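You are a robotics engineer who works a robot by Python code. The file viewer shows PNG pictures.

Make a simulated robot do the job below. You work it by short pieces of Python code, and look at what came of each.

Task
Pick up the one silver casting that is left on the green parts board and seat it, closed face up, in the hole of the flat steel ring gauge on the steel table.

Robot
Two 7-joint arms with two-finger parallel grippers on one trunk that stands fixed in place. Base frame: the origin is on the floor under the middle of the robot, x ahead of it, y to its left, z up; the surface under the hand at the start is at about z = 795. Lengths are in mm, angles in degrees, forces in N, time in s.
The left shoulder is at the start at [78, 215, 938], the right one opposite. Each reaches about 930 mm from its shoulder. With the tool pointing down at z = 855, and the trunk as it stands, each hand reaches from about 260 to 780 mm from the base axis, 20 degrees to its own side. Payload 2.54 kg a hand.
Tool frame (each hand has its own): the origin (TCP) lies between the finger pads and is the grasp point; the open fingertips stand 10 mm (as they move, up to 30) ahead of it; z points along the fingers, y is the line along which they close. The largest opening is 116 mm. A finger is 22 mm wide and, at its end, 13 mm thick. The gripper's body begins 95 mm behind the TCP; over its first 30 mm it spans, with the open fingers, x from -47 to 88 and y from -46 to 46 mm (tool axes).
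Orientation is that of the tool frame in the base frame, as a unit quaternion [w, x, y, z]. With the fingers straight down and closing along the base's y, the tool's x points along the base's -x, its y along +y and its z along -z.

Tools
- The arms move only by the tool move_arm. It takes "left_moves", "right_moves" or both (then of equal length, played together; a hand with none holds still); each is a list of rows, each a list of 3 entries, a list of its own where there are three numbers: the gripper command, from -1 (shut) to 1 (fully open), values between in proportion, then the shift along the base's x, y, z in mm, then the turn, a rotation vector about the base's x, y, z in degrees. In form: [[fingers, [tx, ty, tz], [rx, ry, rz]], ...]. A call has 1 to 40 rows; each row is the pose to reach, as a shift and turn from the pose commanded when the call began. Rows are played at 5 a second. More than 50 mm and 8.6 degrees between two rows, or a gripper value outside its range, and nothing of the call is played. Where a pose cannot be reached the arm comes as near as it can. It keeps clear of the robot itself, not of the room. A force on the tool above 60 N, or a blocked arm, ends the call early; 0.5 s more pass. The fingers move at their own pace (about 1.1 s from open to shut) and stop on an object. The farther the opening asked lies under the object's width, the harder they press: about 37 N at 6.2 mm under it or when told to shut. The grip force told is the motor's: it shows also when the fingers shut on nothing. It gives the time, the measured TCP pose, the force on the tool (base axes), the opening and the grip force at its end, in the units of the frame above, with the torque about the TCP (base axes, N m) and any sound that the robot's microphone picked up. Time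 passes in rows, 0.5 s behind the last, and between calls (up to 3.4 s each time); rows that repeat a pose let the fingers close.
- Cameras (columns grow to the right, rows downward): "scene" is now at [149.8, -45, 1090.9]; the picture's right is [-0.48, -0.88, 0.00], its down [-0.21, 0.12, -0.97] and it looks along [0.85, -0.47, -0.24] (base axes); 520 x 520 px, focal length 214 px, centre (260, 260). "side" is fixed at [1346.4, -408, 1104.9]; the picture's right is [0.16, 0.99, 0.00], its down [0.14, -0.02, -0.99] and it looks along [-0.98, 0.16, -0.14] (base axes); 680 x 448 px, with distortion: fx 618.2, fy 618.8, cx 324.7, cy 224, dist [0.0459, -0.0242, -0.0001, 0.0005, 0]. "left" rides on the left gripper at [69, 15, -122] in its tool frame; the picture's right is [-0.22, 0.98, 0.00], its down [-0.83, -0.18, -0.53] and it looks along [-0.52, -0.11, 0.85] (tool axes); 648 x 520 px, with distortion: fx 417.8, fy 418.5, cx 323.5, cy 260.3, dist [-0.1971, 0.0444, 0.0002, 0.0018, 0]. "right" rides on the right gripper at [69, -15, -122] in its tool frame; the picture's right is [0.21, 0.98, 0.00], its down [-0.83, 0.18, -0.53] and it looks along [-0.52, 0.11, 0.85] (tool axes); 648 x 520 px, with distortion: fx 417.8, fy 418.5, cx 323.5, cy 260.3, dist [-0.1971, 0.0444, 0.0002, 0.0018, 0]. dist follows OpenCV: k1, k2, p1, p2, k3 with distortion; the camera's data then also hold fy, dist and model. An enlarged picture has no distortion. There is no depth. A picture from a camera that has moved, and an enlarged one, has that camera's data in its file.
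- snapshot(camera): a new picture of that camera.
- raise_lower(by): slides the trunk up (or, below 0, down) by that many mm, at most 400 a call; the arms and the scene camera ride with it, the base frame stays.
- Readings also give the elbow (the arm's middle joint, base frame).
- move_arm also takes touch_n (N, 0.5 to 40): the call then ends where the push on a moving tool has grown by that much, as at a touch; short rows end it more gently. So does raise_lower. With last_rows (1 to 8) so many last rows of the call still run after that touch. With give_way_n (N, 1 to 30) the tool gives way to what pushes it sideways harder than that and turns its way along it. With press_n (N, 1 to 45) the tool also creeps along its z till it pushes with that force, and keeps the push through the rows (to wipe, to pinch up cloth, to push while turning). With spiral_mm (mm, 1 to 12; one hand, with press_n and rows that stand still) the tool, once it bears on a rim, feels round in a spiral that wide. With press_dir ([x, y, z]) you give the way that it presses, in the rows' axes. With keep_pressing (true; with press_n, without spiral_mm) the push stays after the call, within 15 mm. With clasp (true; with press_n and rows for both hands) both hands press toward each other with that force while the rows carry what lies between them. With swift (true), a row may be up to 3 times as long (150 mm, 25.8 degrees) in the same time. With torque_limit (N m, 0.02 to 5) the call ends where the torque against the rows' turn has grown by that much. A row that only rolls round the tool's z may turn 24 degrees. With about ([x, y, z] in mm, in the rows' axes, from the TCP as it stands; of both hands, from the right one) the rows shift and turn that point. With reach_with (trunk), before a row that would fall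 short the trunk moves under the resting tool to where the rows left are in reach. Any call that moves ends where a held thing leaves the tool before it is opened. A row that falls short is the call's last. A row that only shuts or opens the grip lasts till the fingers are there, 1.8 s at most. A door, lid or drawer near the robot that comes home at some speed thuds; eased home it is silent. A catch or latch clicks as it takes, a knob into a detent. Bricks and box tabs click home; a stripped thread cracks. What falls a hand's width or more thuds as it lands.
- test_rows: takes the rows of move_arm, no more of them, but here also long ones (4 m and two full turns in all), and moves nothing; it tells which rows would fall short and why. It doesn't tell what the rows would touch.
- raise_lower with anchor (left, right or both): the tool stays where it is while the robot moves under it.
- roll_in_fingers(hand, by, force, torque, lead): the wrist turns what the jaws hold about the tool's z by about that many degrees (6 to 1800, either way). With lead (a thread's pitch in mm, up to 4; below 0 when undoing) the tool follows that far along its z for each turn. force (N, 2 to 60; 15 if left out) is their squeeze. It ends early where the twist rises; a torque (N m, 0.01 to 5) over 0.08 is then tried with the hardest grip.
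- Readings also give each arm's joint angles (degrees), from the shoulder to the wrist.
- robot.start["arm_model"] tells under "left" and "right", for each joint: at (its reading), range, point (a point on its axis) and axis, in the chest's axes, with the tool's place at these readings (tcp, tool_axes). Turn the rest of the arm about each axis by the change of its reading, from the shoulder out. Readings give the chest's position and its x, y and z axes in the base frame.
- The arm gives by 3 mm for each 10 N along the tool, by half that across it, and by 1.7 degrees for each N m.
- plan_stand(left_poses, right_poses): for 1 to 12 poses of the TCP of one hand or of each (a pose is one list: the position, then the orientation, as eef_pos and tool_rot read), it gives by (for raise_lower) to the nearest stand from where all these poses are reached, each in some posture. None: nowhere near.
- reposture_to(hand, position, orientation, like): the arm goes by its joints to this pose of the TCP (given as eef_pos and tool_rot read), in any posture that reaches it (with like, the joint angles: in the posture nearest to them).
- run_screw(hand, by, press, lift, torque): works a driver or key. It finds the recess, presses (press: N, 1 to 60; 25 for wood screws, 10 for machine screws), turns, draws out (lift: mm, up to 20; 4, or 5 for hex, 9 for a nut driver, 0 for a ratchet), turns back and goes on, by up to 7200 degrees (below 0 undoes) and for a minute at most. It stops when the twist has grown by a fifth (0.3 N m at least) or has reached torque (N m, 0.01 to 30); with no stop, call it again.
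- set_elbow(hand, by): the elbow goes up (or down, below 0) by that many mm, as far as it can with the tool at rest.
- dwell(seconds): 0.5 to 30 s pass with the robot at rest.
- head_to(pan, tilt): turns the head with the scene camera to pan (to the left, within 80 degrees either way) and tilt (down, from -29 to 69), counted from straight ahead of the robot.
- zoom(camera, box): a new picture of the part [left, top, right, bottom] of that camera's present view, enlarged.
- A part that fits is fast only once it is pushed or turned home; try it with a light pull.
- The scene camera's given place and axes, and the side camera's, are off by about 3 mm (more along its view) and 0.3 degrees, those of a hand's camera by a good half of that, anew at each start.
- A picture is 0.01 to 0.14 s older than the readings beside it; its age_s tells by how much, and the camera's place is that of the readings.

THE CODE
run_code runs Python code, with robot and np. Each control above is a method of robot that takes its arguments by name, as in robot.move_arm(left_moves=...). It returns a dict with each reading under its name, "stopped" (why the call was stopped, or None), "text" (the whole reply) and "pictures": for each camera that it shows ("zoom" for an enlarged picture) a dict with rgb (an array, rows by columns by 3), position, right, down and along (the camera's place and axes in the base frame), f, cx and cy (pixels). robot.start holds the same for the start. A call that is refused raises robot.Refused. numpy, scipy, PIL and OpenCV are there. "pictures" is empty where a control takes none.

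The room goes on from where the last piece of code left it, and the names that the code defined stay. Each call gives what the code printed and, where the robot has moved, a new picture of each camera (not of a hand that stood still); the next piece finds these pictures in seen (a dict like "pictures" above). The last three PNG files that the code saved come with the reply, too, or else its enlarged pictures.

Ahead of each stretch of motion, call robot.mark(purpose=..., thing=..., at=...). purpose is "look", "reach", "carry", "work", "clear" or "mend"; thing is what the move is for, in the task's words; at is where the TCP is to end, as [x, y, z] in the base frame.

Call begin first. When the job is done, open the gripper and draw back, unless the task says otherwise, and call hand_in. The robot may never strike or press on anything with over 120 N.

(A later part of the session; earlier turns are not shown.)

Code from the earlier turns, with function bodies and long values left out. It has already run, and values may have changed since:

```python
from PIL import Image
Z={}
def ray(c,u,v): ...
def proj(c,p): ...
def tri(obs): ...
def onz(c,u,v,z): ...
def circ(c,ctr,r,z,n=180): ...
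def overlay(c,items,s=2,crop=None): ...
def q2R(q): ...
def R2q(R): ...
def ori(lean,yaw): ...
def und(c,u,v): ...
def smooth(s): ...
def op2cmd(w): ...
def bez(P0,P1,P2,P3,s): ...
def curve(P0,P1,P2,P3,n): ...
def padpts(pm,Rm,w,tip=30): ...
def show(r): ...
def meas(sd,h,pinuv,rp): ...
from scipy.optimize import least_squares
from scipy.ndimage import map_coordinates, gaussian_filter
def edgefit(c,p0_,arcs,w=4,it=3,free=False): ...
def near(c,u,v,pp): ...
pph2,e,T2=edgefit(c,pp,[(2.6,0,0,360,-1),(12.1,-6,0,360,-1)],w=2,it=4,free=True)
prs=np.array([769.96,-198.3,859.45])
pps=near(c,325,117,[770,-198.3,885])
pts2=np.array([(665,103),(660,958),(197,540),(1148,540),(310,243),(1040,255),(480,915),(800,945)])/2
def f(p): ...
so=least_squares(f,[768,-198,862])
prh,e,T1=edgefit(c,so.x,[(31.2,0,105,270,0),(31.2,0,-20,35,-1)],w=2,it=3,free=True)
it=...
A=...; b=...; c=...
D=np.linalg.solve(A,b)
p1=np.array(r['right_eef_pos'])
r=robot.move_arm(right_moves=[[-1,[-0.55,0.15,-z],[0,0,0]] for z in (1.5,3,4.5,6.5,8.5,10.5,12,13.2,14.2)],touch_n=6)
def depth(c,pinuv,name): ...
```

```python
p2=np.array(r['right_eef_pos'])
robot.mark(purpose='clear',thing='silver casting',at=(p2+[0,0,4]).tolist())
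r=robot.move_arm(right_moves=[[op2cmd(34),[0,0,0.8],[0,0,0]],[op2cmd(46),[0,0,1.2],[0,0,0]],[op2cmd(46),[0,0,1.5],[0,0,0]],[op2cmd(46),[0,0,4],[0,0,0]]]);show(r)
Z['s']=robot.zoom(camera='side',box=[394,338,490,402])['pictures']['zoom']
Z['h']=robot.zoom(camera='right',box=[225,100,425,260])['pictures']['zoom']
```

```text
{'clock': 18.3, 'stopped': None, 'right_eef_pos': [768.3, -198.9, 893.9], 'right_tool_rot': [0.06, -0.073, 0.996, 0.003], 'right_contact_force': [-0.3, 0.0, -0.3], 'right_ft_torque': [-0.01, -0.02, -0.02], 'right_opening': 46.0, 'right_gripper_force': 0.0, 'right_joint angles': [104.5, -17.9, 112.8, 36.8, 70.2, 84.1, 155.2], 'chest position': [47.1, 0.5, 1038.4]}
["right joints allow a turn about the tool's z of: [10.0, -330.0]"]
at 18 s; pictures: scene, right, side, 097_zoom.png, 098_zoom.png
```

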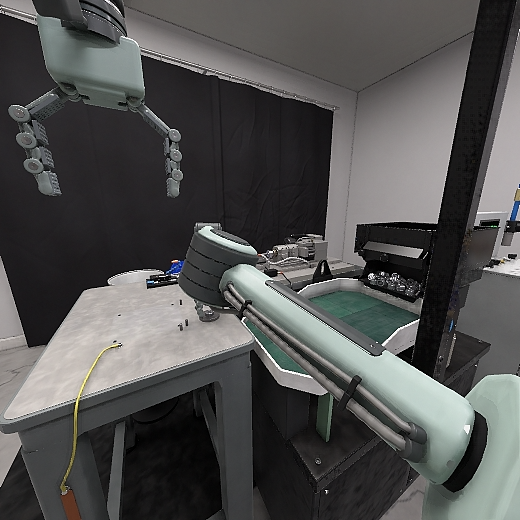

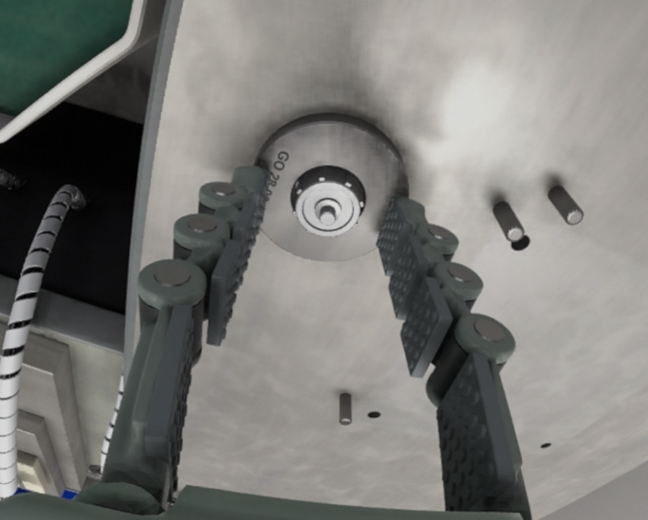

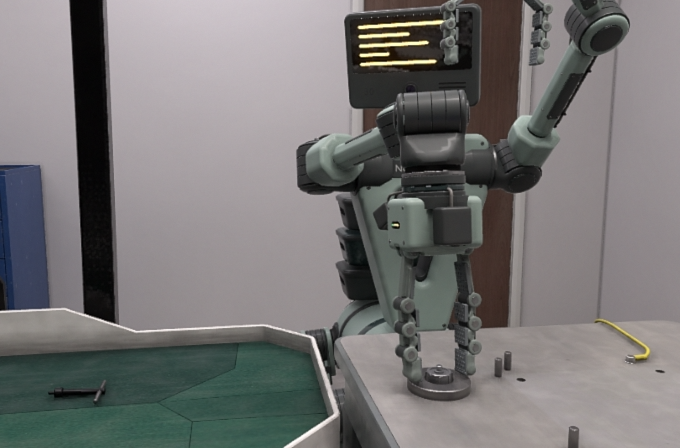

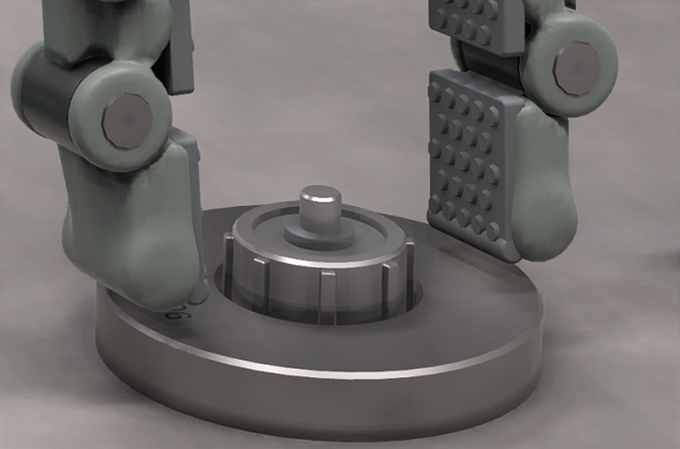

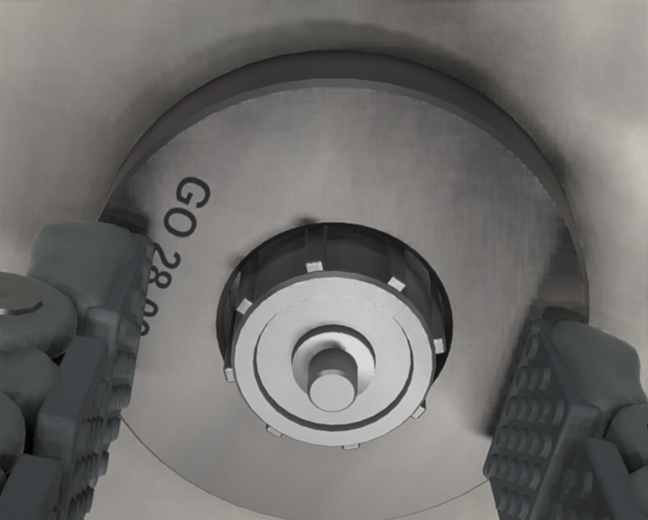

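```python
depth(Z['s'],(320,192.6),'ov_s.png')
a=robot.zoom(camera='side',box=[418,362,462,404])['pictures']['zoom']
pr=np.array([769.37,-198.61,859.45])
G=gaussian_filter(a['rgb'].astype(float).mean(2),1)
o=np.array(a['position']);u=(o-pr)[:2];u/=np.linalg.norm(u)
zs=np.arange(-13,2,0.1)
for rad in (32,):
    uv=proj(a,np.c_[np.tile(pr[:2]+rad*u,(len(zs),1)),pr[2]+zs])
    pf=map_coordinates(G,[uv[:,1]-.5,uv[:,0]-.5],order=1)
    print([(round(z,1),int(v)) for z,v in zip(zs,pf)][15:50:2])
# full height from the first side view, casting standing on the board
c=Z['side_c'];pp=near(c,344.5,136,[602,-397.5,818.3]);o=np.array(c['position']);u=(o-pp)[:2];u/=np.linalg.norm(u)
zs=np.arange(-26,-20,0.2);G=gaussian_filter(c['rgb'].astype(float).mean(2),0.7)
uv=proj(c,np.c_[np.tile(pp[:2]+13.85*u,(len(zs),1)),pp[2]+zs])
print([(round(z,1),int(v)) for z,v in zip(zs,map_coordinates(G,[uv[:,1]-.5,uv[:,0]-.5],order=1))])
Image.fromarray(a['rgb']).save('seat.png')
```

```text
ring [ 769.39 -198.54  859.45] 0.018849816412231504 pin [ 769.37 -198.58  873.36] pin above gauge top 13.91
[(np.float64(-11.5), 122), (np.float64(-11.3), 119), (np.float64(-11.1), 117), (np.float64(-10.9), 115), (np.float64(-10.7), 112), (np.float64(-10.5), 107), (np.float64(-10.3), 105), (np.float64(-10.1), 105), (np.float64(-9.9), 83), (np.float64(-9.7), 49), (np.float64(-9.5), 46), (np.float64(-9.3), 50), (np.float64(-9.1), 56), (np.float64(-8.9), 64), (np.float64(-8.7), 73), (np.float64(-8.5), 79), (np.float64(-8.3), 83), (np.float64(-8.1), 86)]
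[(np.float64(-26.0), 61), (np.float64(-25.8), 61), (np.float64(-25.6), 62), (np.float64(-25.4), 63), (np.float64(-25.2), 62), (np.float64(-25.0), 59), (np.float64(-24.8), 56), (np.float64(-24.6), 53), (np.float64(-24.4), 50), (np.float64(-24.2), 46), (np.float64(-24.0), 41), (np.float64(-23.8), 36), (np.float64(-23.6), 35), (np.float64(-23.4), 38), (np.float64(-23.2), 40), (np.float64(-23.0), 41), (np.float64(-22.8), 42), (np.float64(-22.6), 43), (np.float64(-22.4), 51), (np.float64(-22.2), 95), (np.float64(-22.0), 127), (np.float64(-21.8), 85), (np.float64(-21.6), 64), (np.float64(-21.4), 70), (np.float64(-21.2), 70), (np.float64(-21.0), 64), (np.float64(-20.8), 58), (np.float64(-20.6), 57), (np.float64(-20.4), 57), (np.float64(-20.2), 56)]
at 18 s; pictures: ov_s.png, seat.png
```

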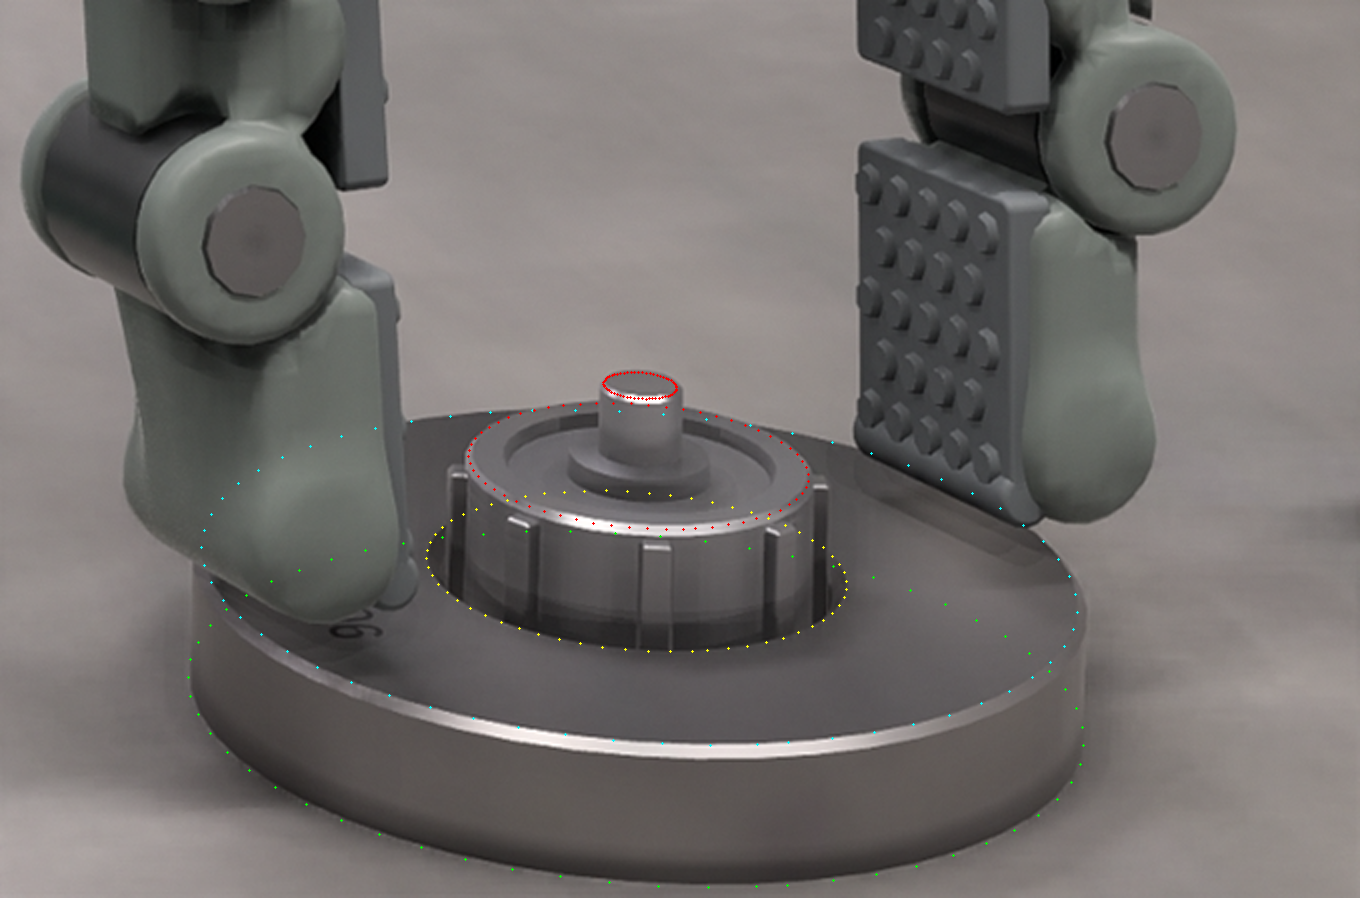

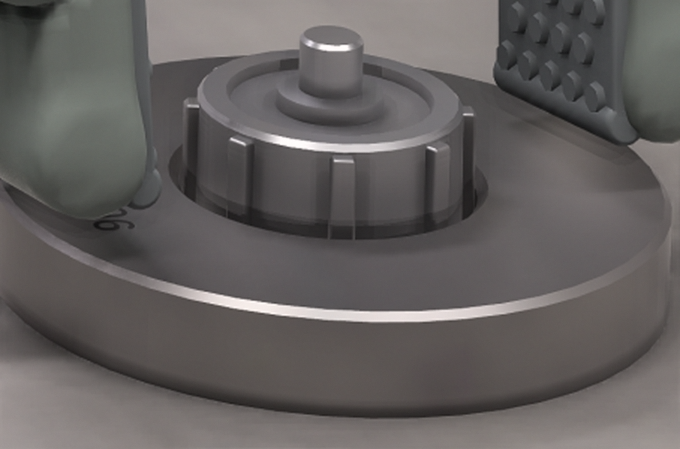

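```python
p3=np.array(r['right_eef_pos']);end=p3+[-90,-15,115]
n=8
pts=curve(p3,p3+[0,0,55],end+[45,8,-20],end,n)
rows=[[op2cmd(46+70*smooth(np.clip((i-1)/(n-3),0,1))),(p-p3).tolist(),[0,0,0]] for i,p in enumerate(pts)]
t=robot.test_rows(right_moves=rows)['text'];print(t)
if 'every row' in t:
    robot.mark(purpose='clear',thing='silver casting',at=end.tolist())
    r=robot.move_arm(right_moves=rows);show(r)
    Z['s']=robot.zoom(camera='side',box=[394,338,490,402])['pictures']['zoom']
    depth(Z['s'],(320,192.6),'ov_s.png')
```

```text
every row is in reach
{'clock': 21.3, 'stopped': None, 'right_eef_pos': [678.3, -213.8, 1007.7], 'right_tool_rot': [0.061, -0.071, 0.996, 0.003], 'right_contact_force': [0.3, -0.1, -0.9], 'right_ft_torque': [-0.02, 0.0, 0.0], 'right_opening': 116.0, 'right_gripper_force': 0.1, 'right_joint angles': [131.1, -23.5, 134.5, 64.2, 49.9, 81.4, 147.0], 'chest position': [47.2, 0.5, 1038.5]}
["right joints allow a turn about the tool's z of: [20.0, -320.0]"]
ring [ 769.39 -198.54  859.45] 0.03106765775071369 pin [ 769.38 -198.58  873.36] pin above gauge top 13.91
at 21 s; pictures: scene, right, side, ov_s.png
```

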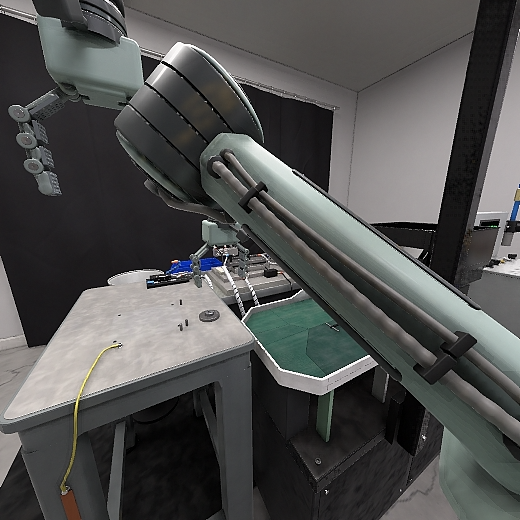

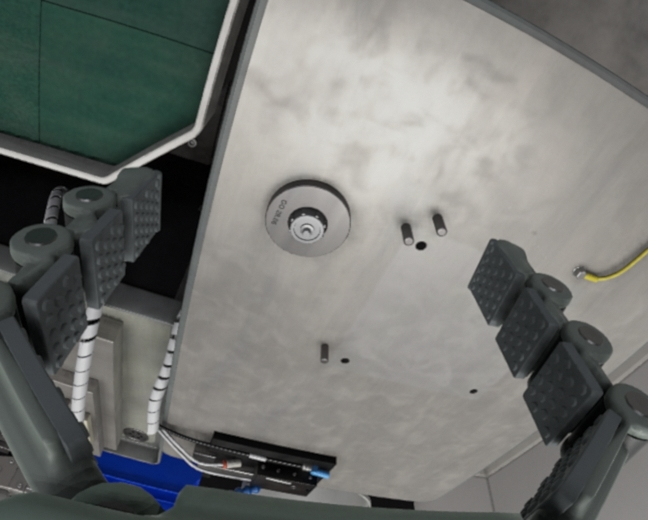

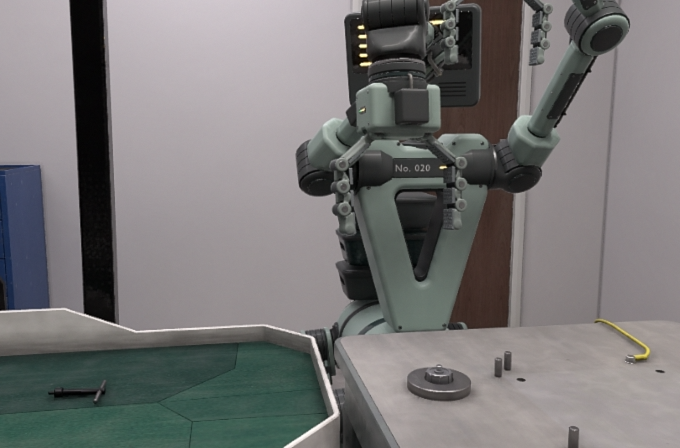

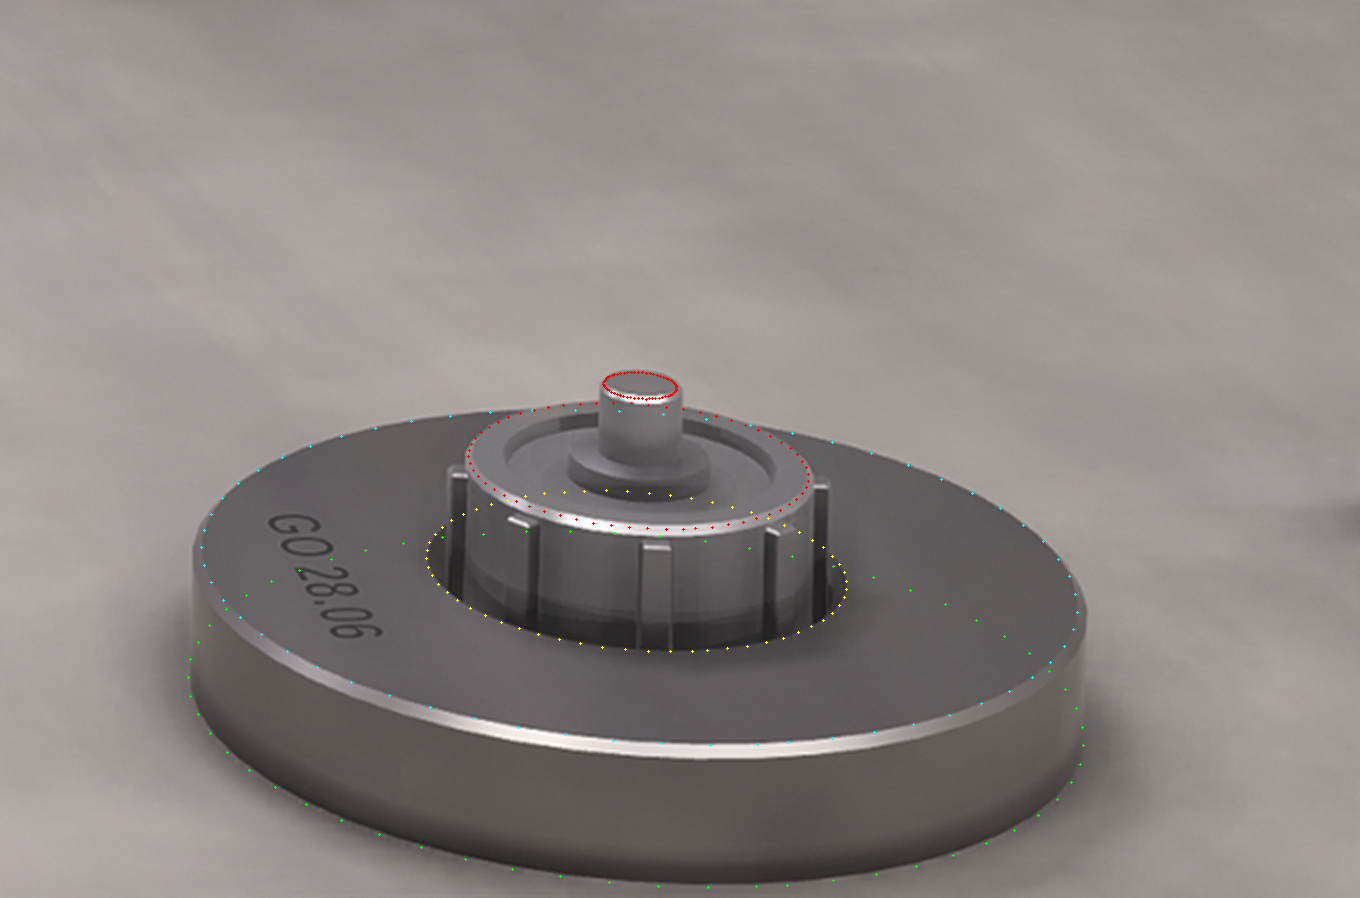

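Request:
hand_in()

```text
Handed in.
```

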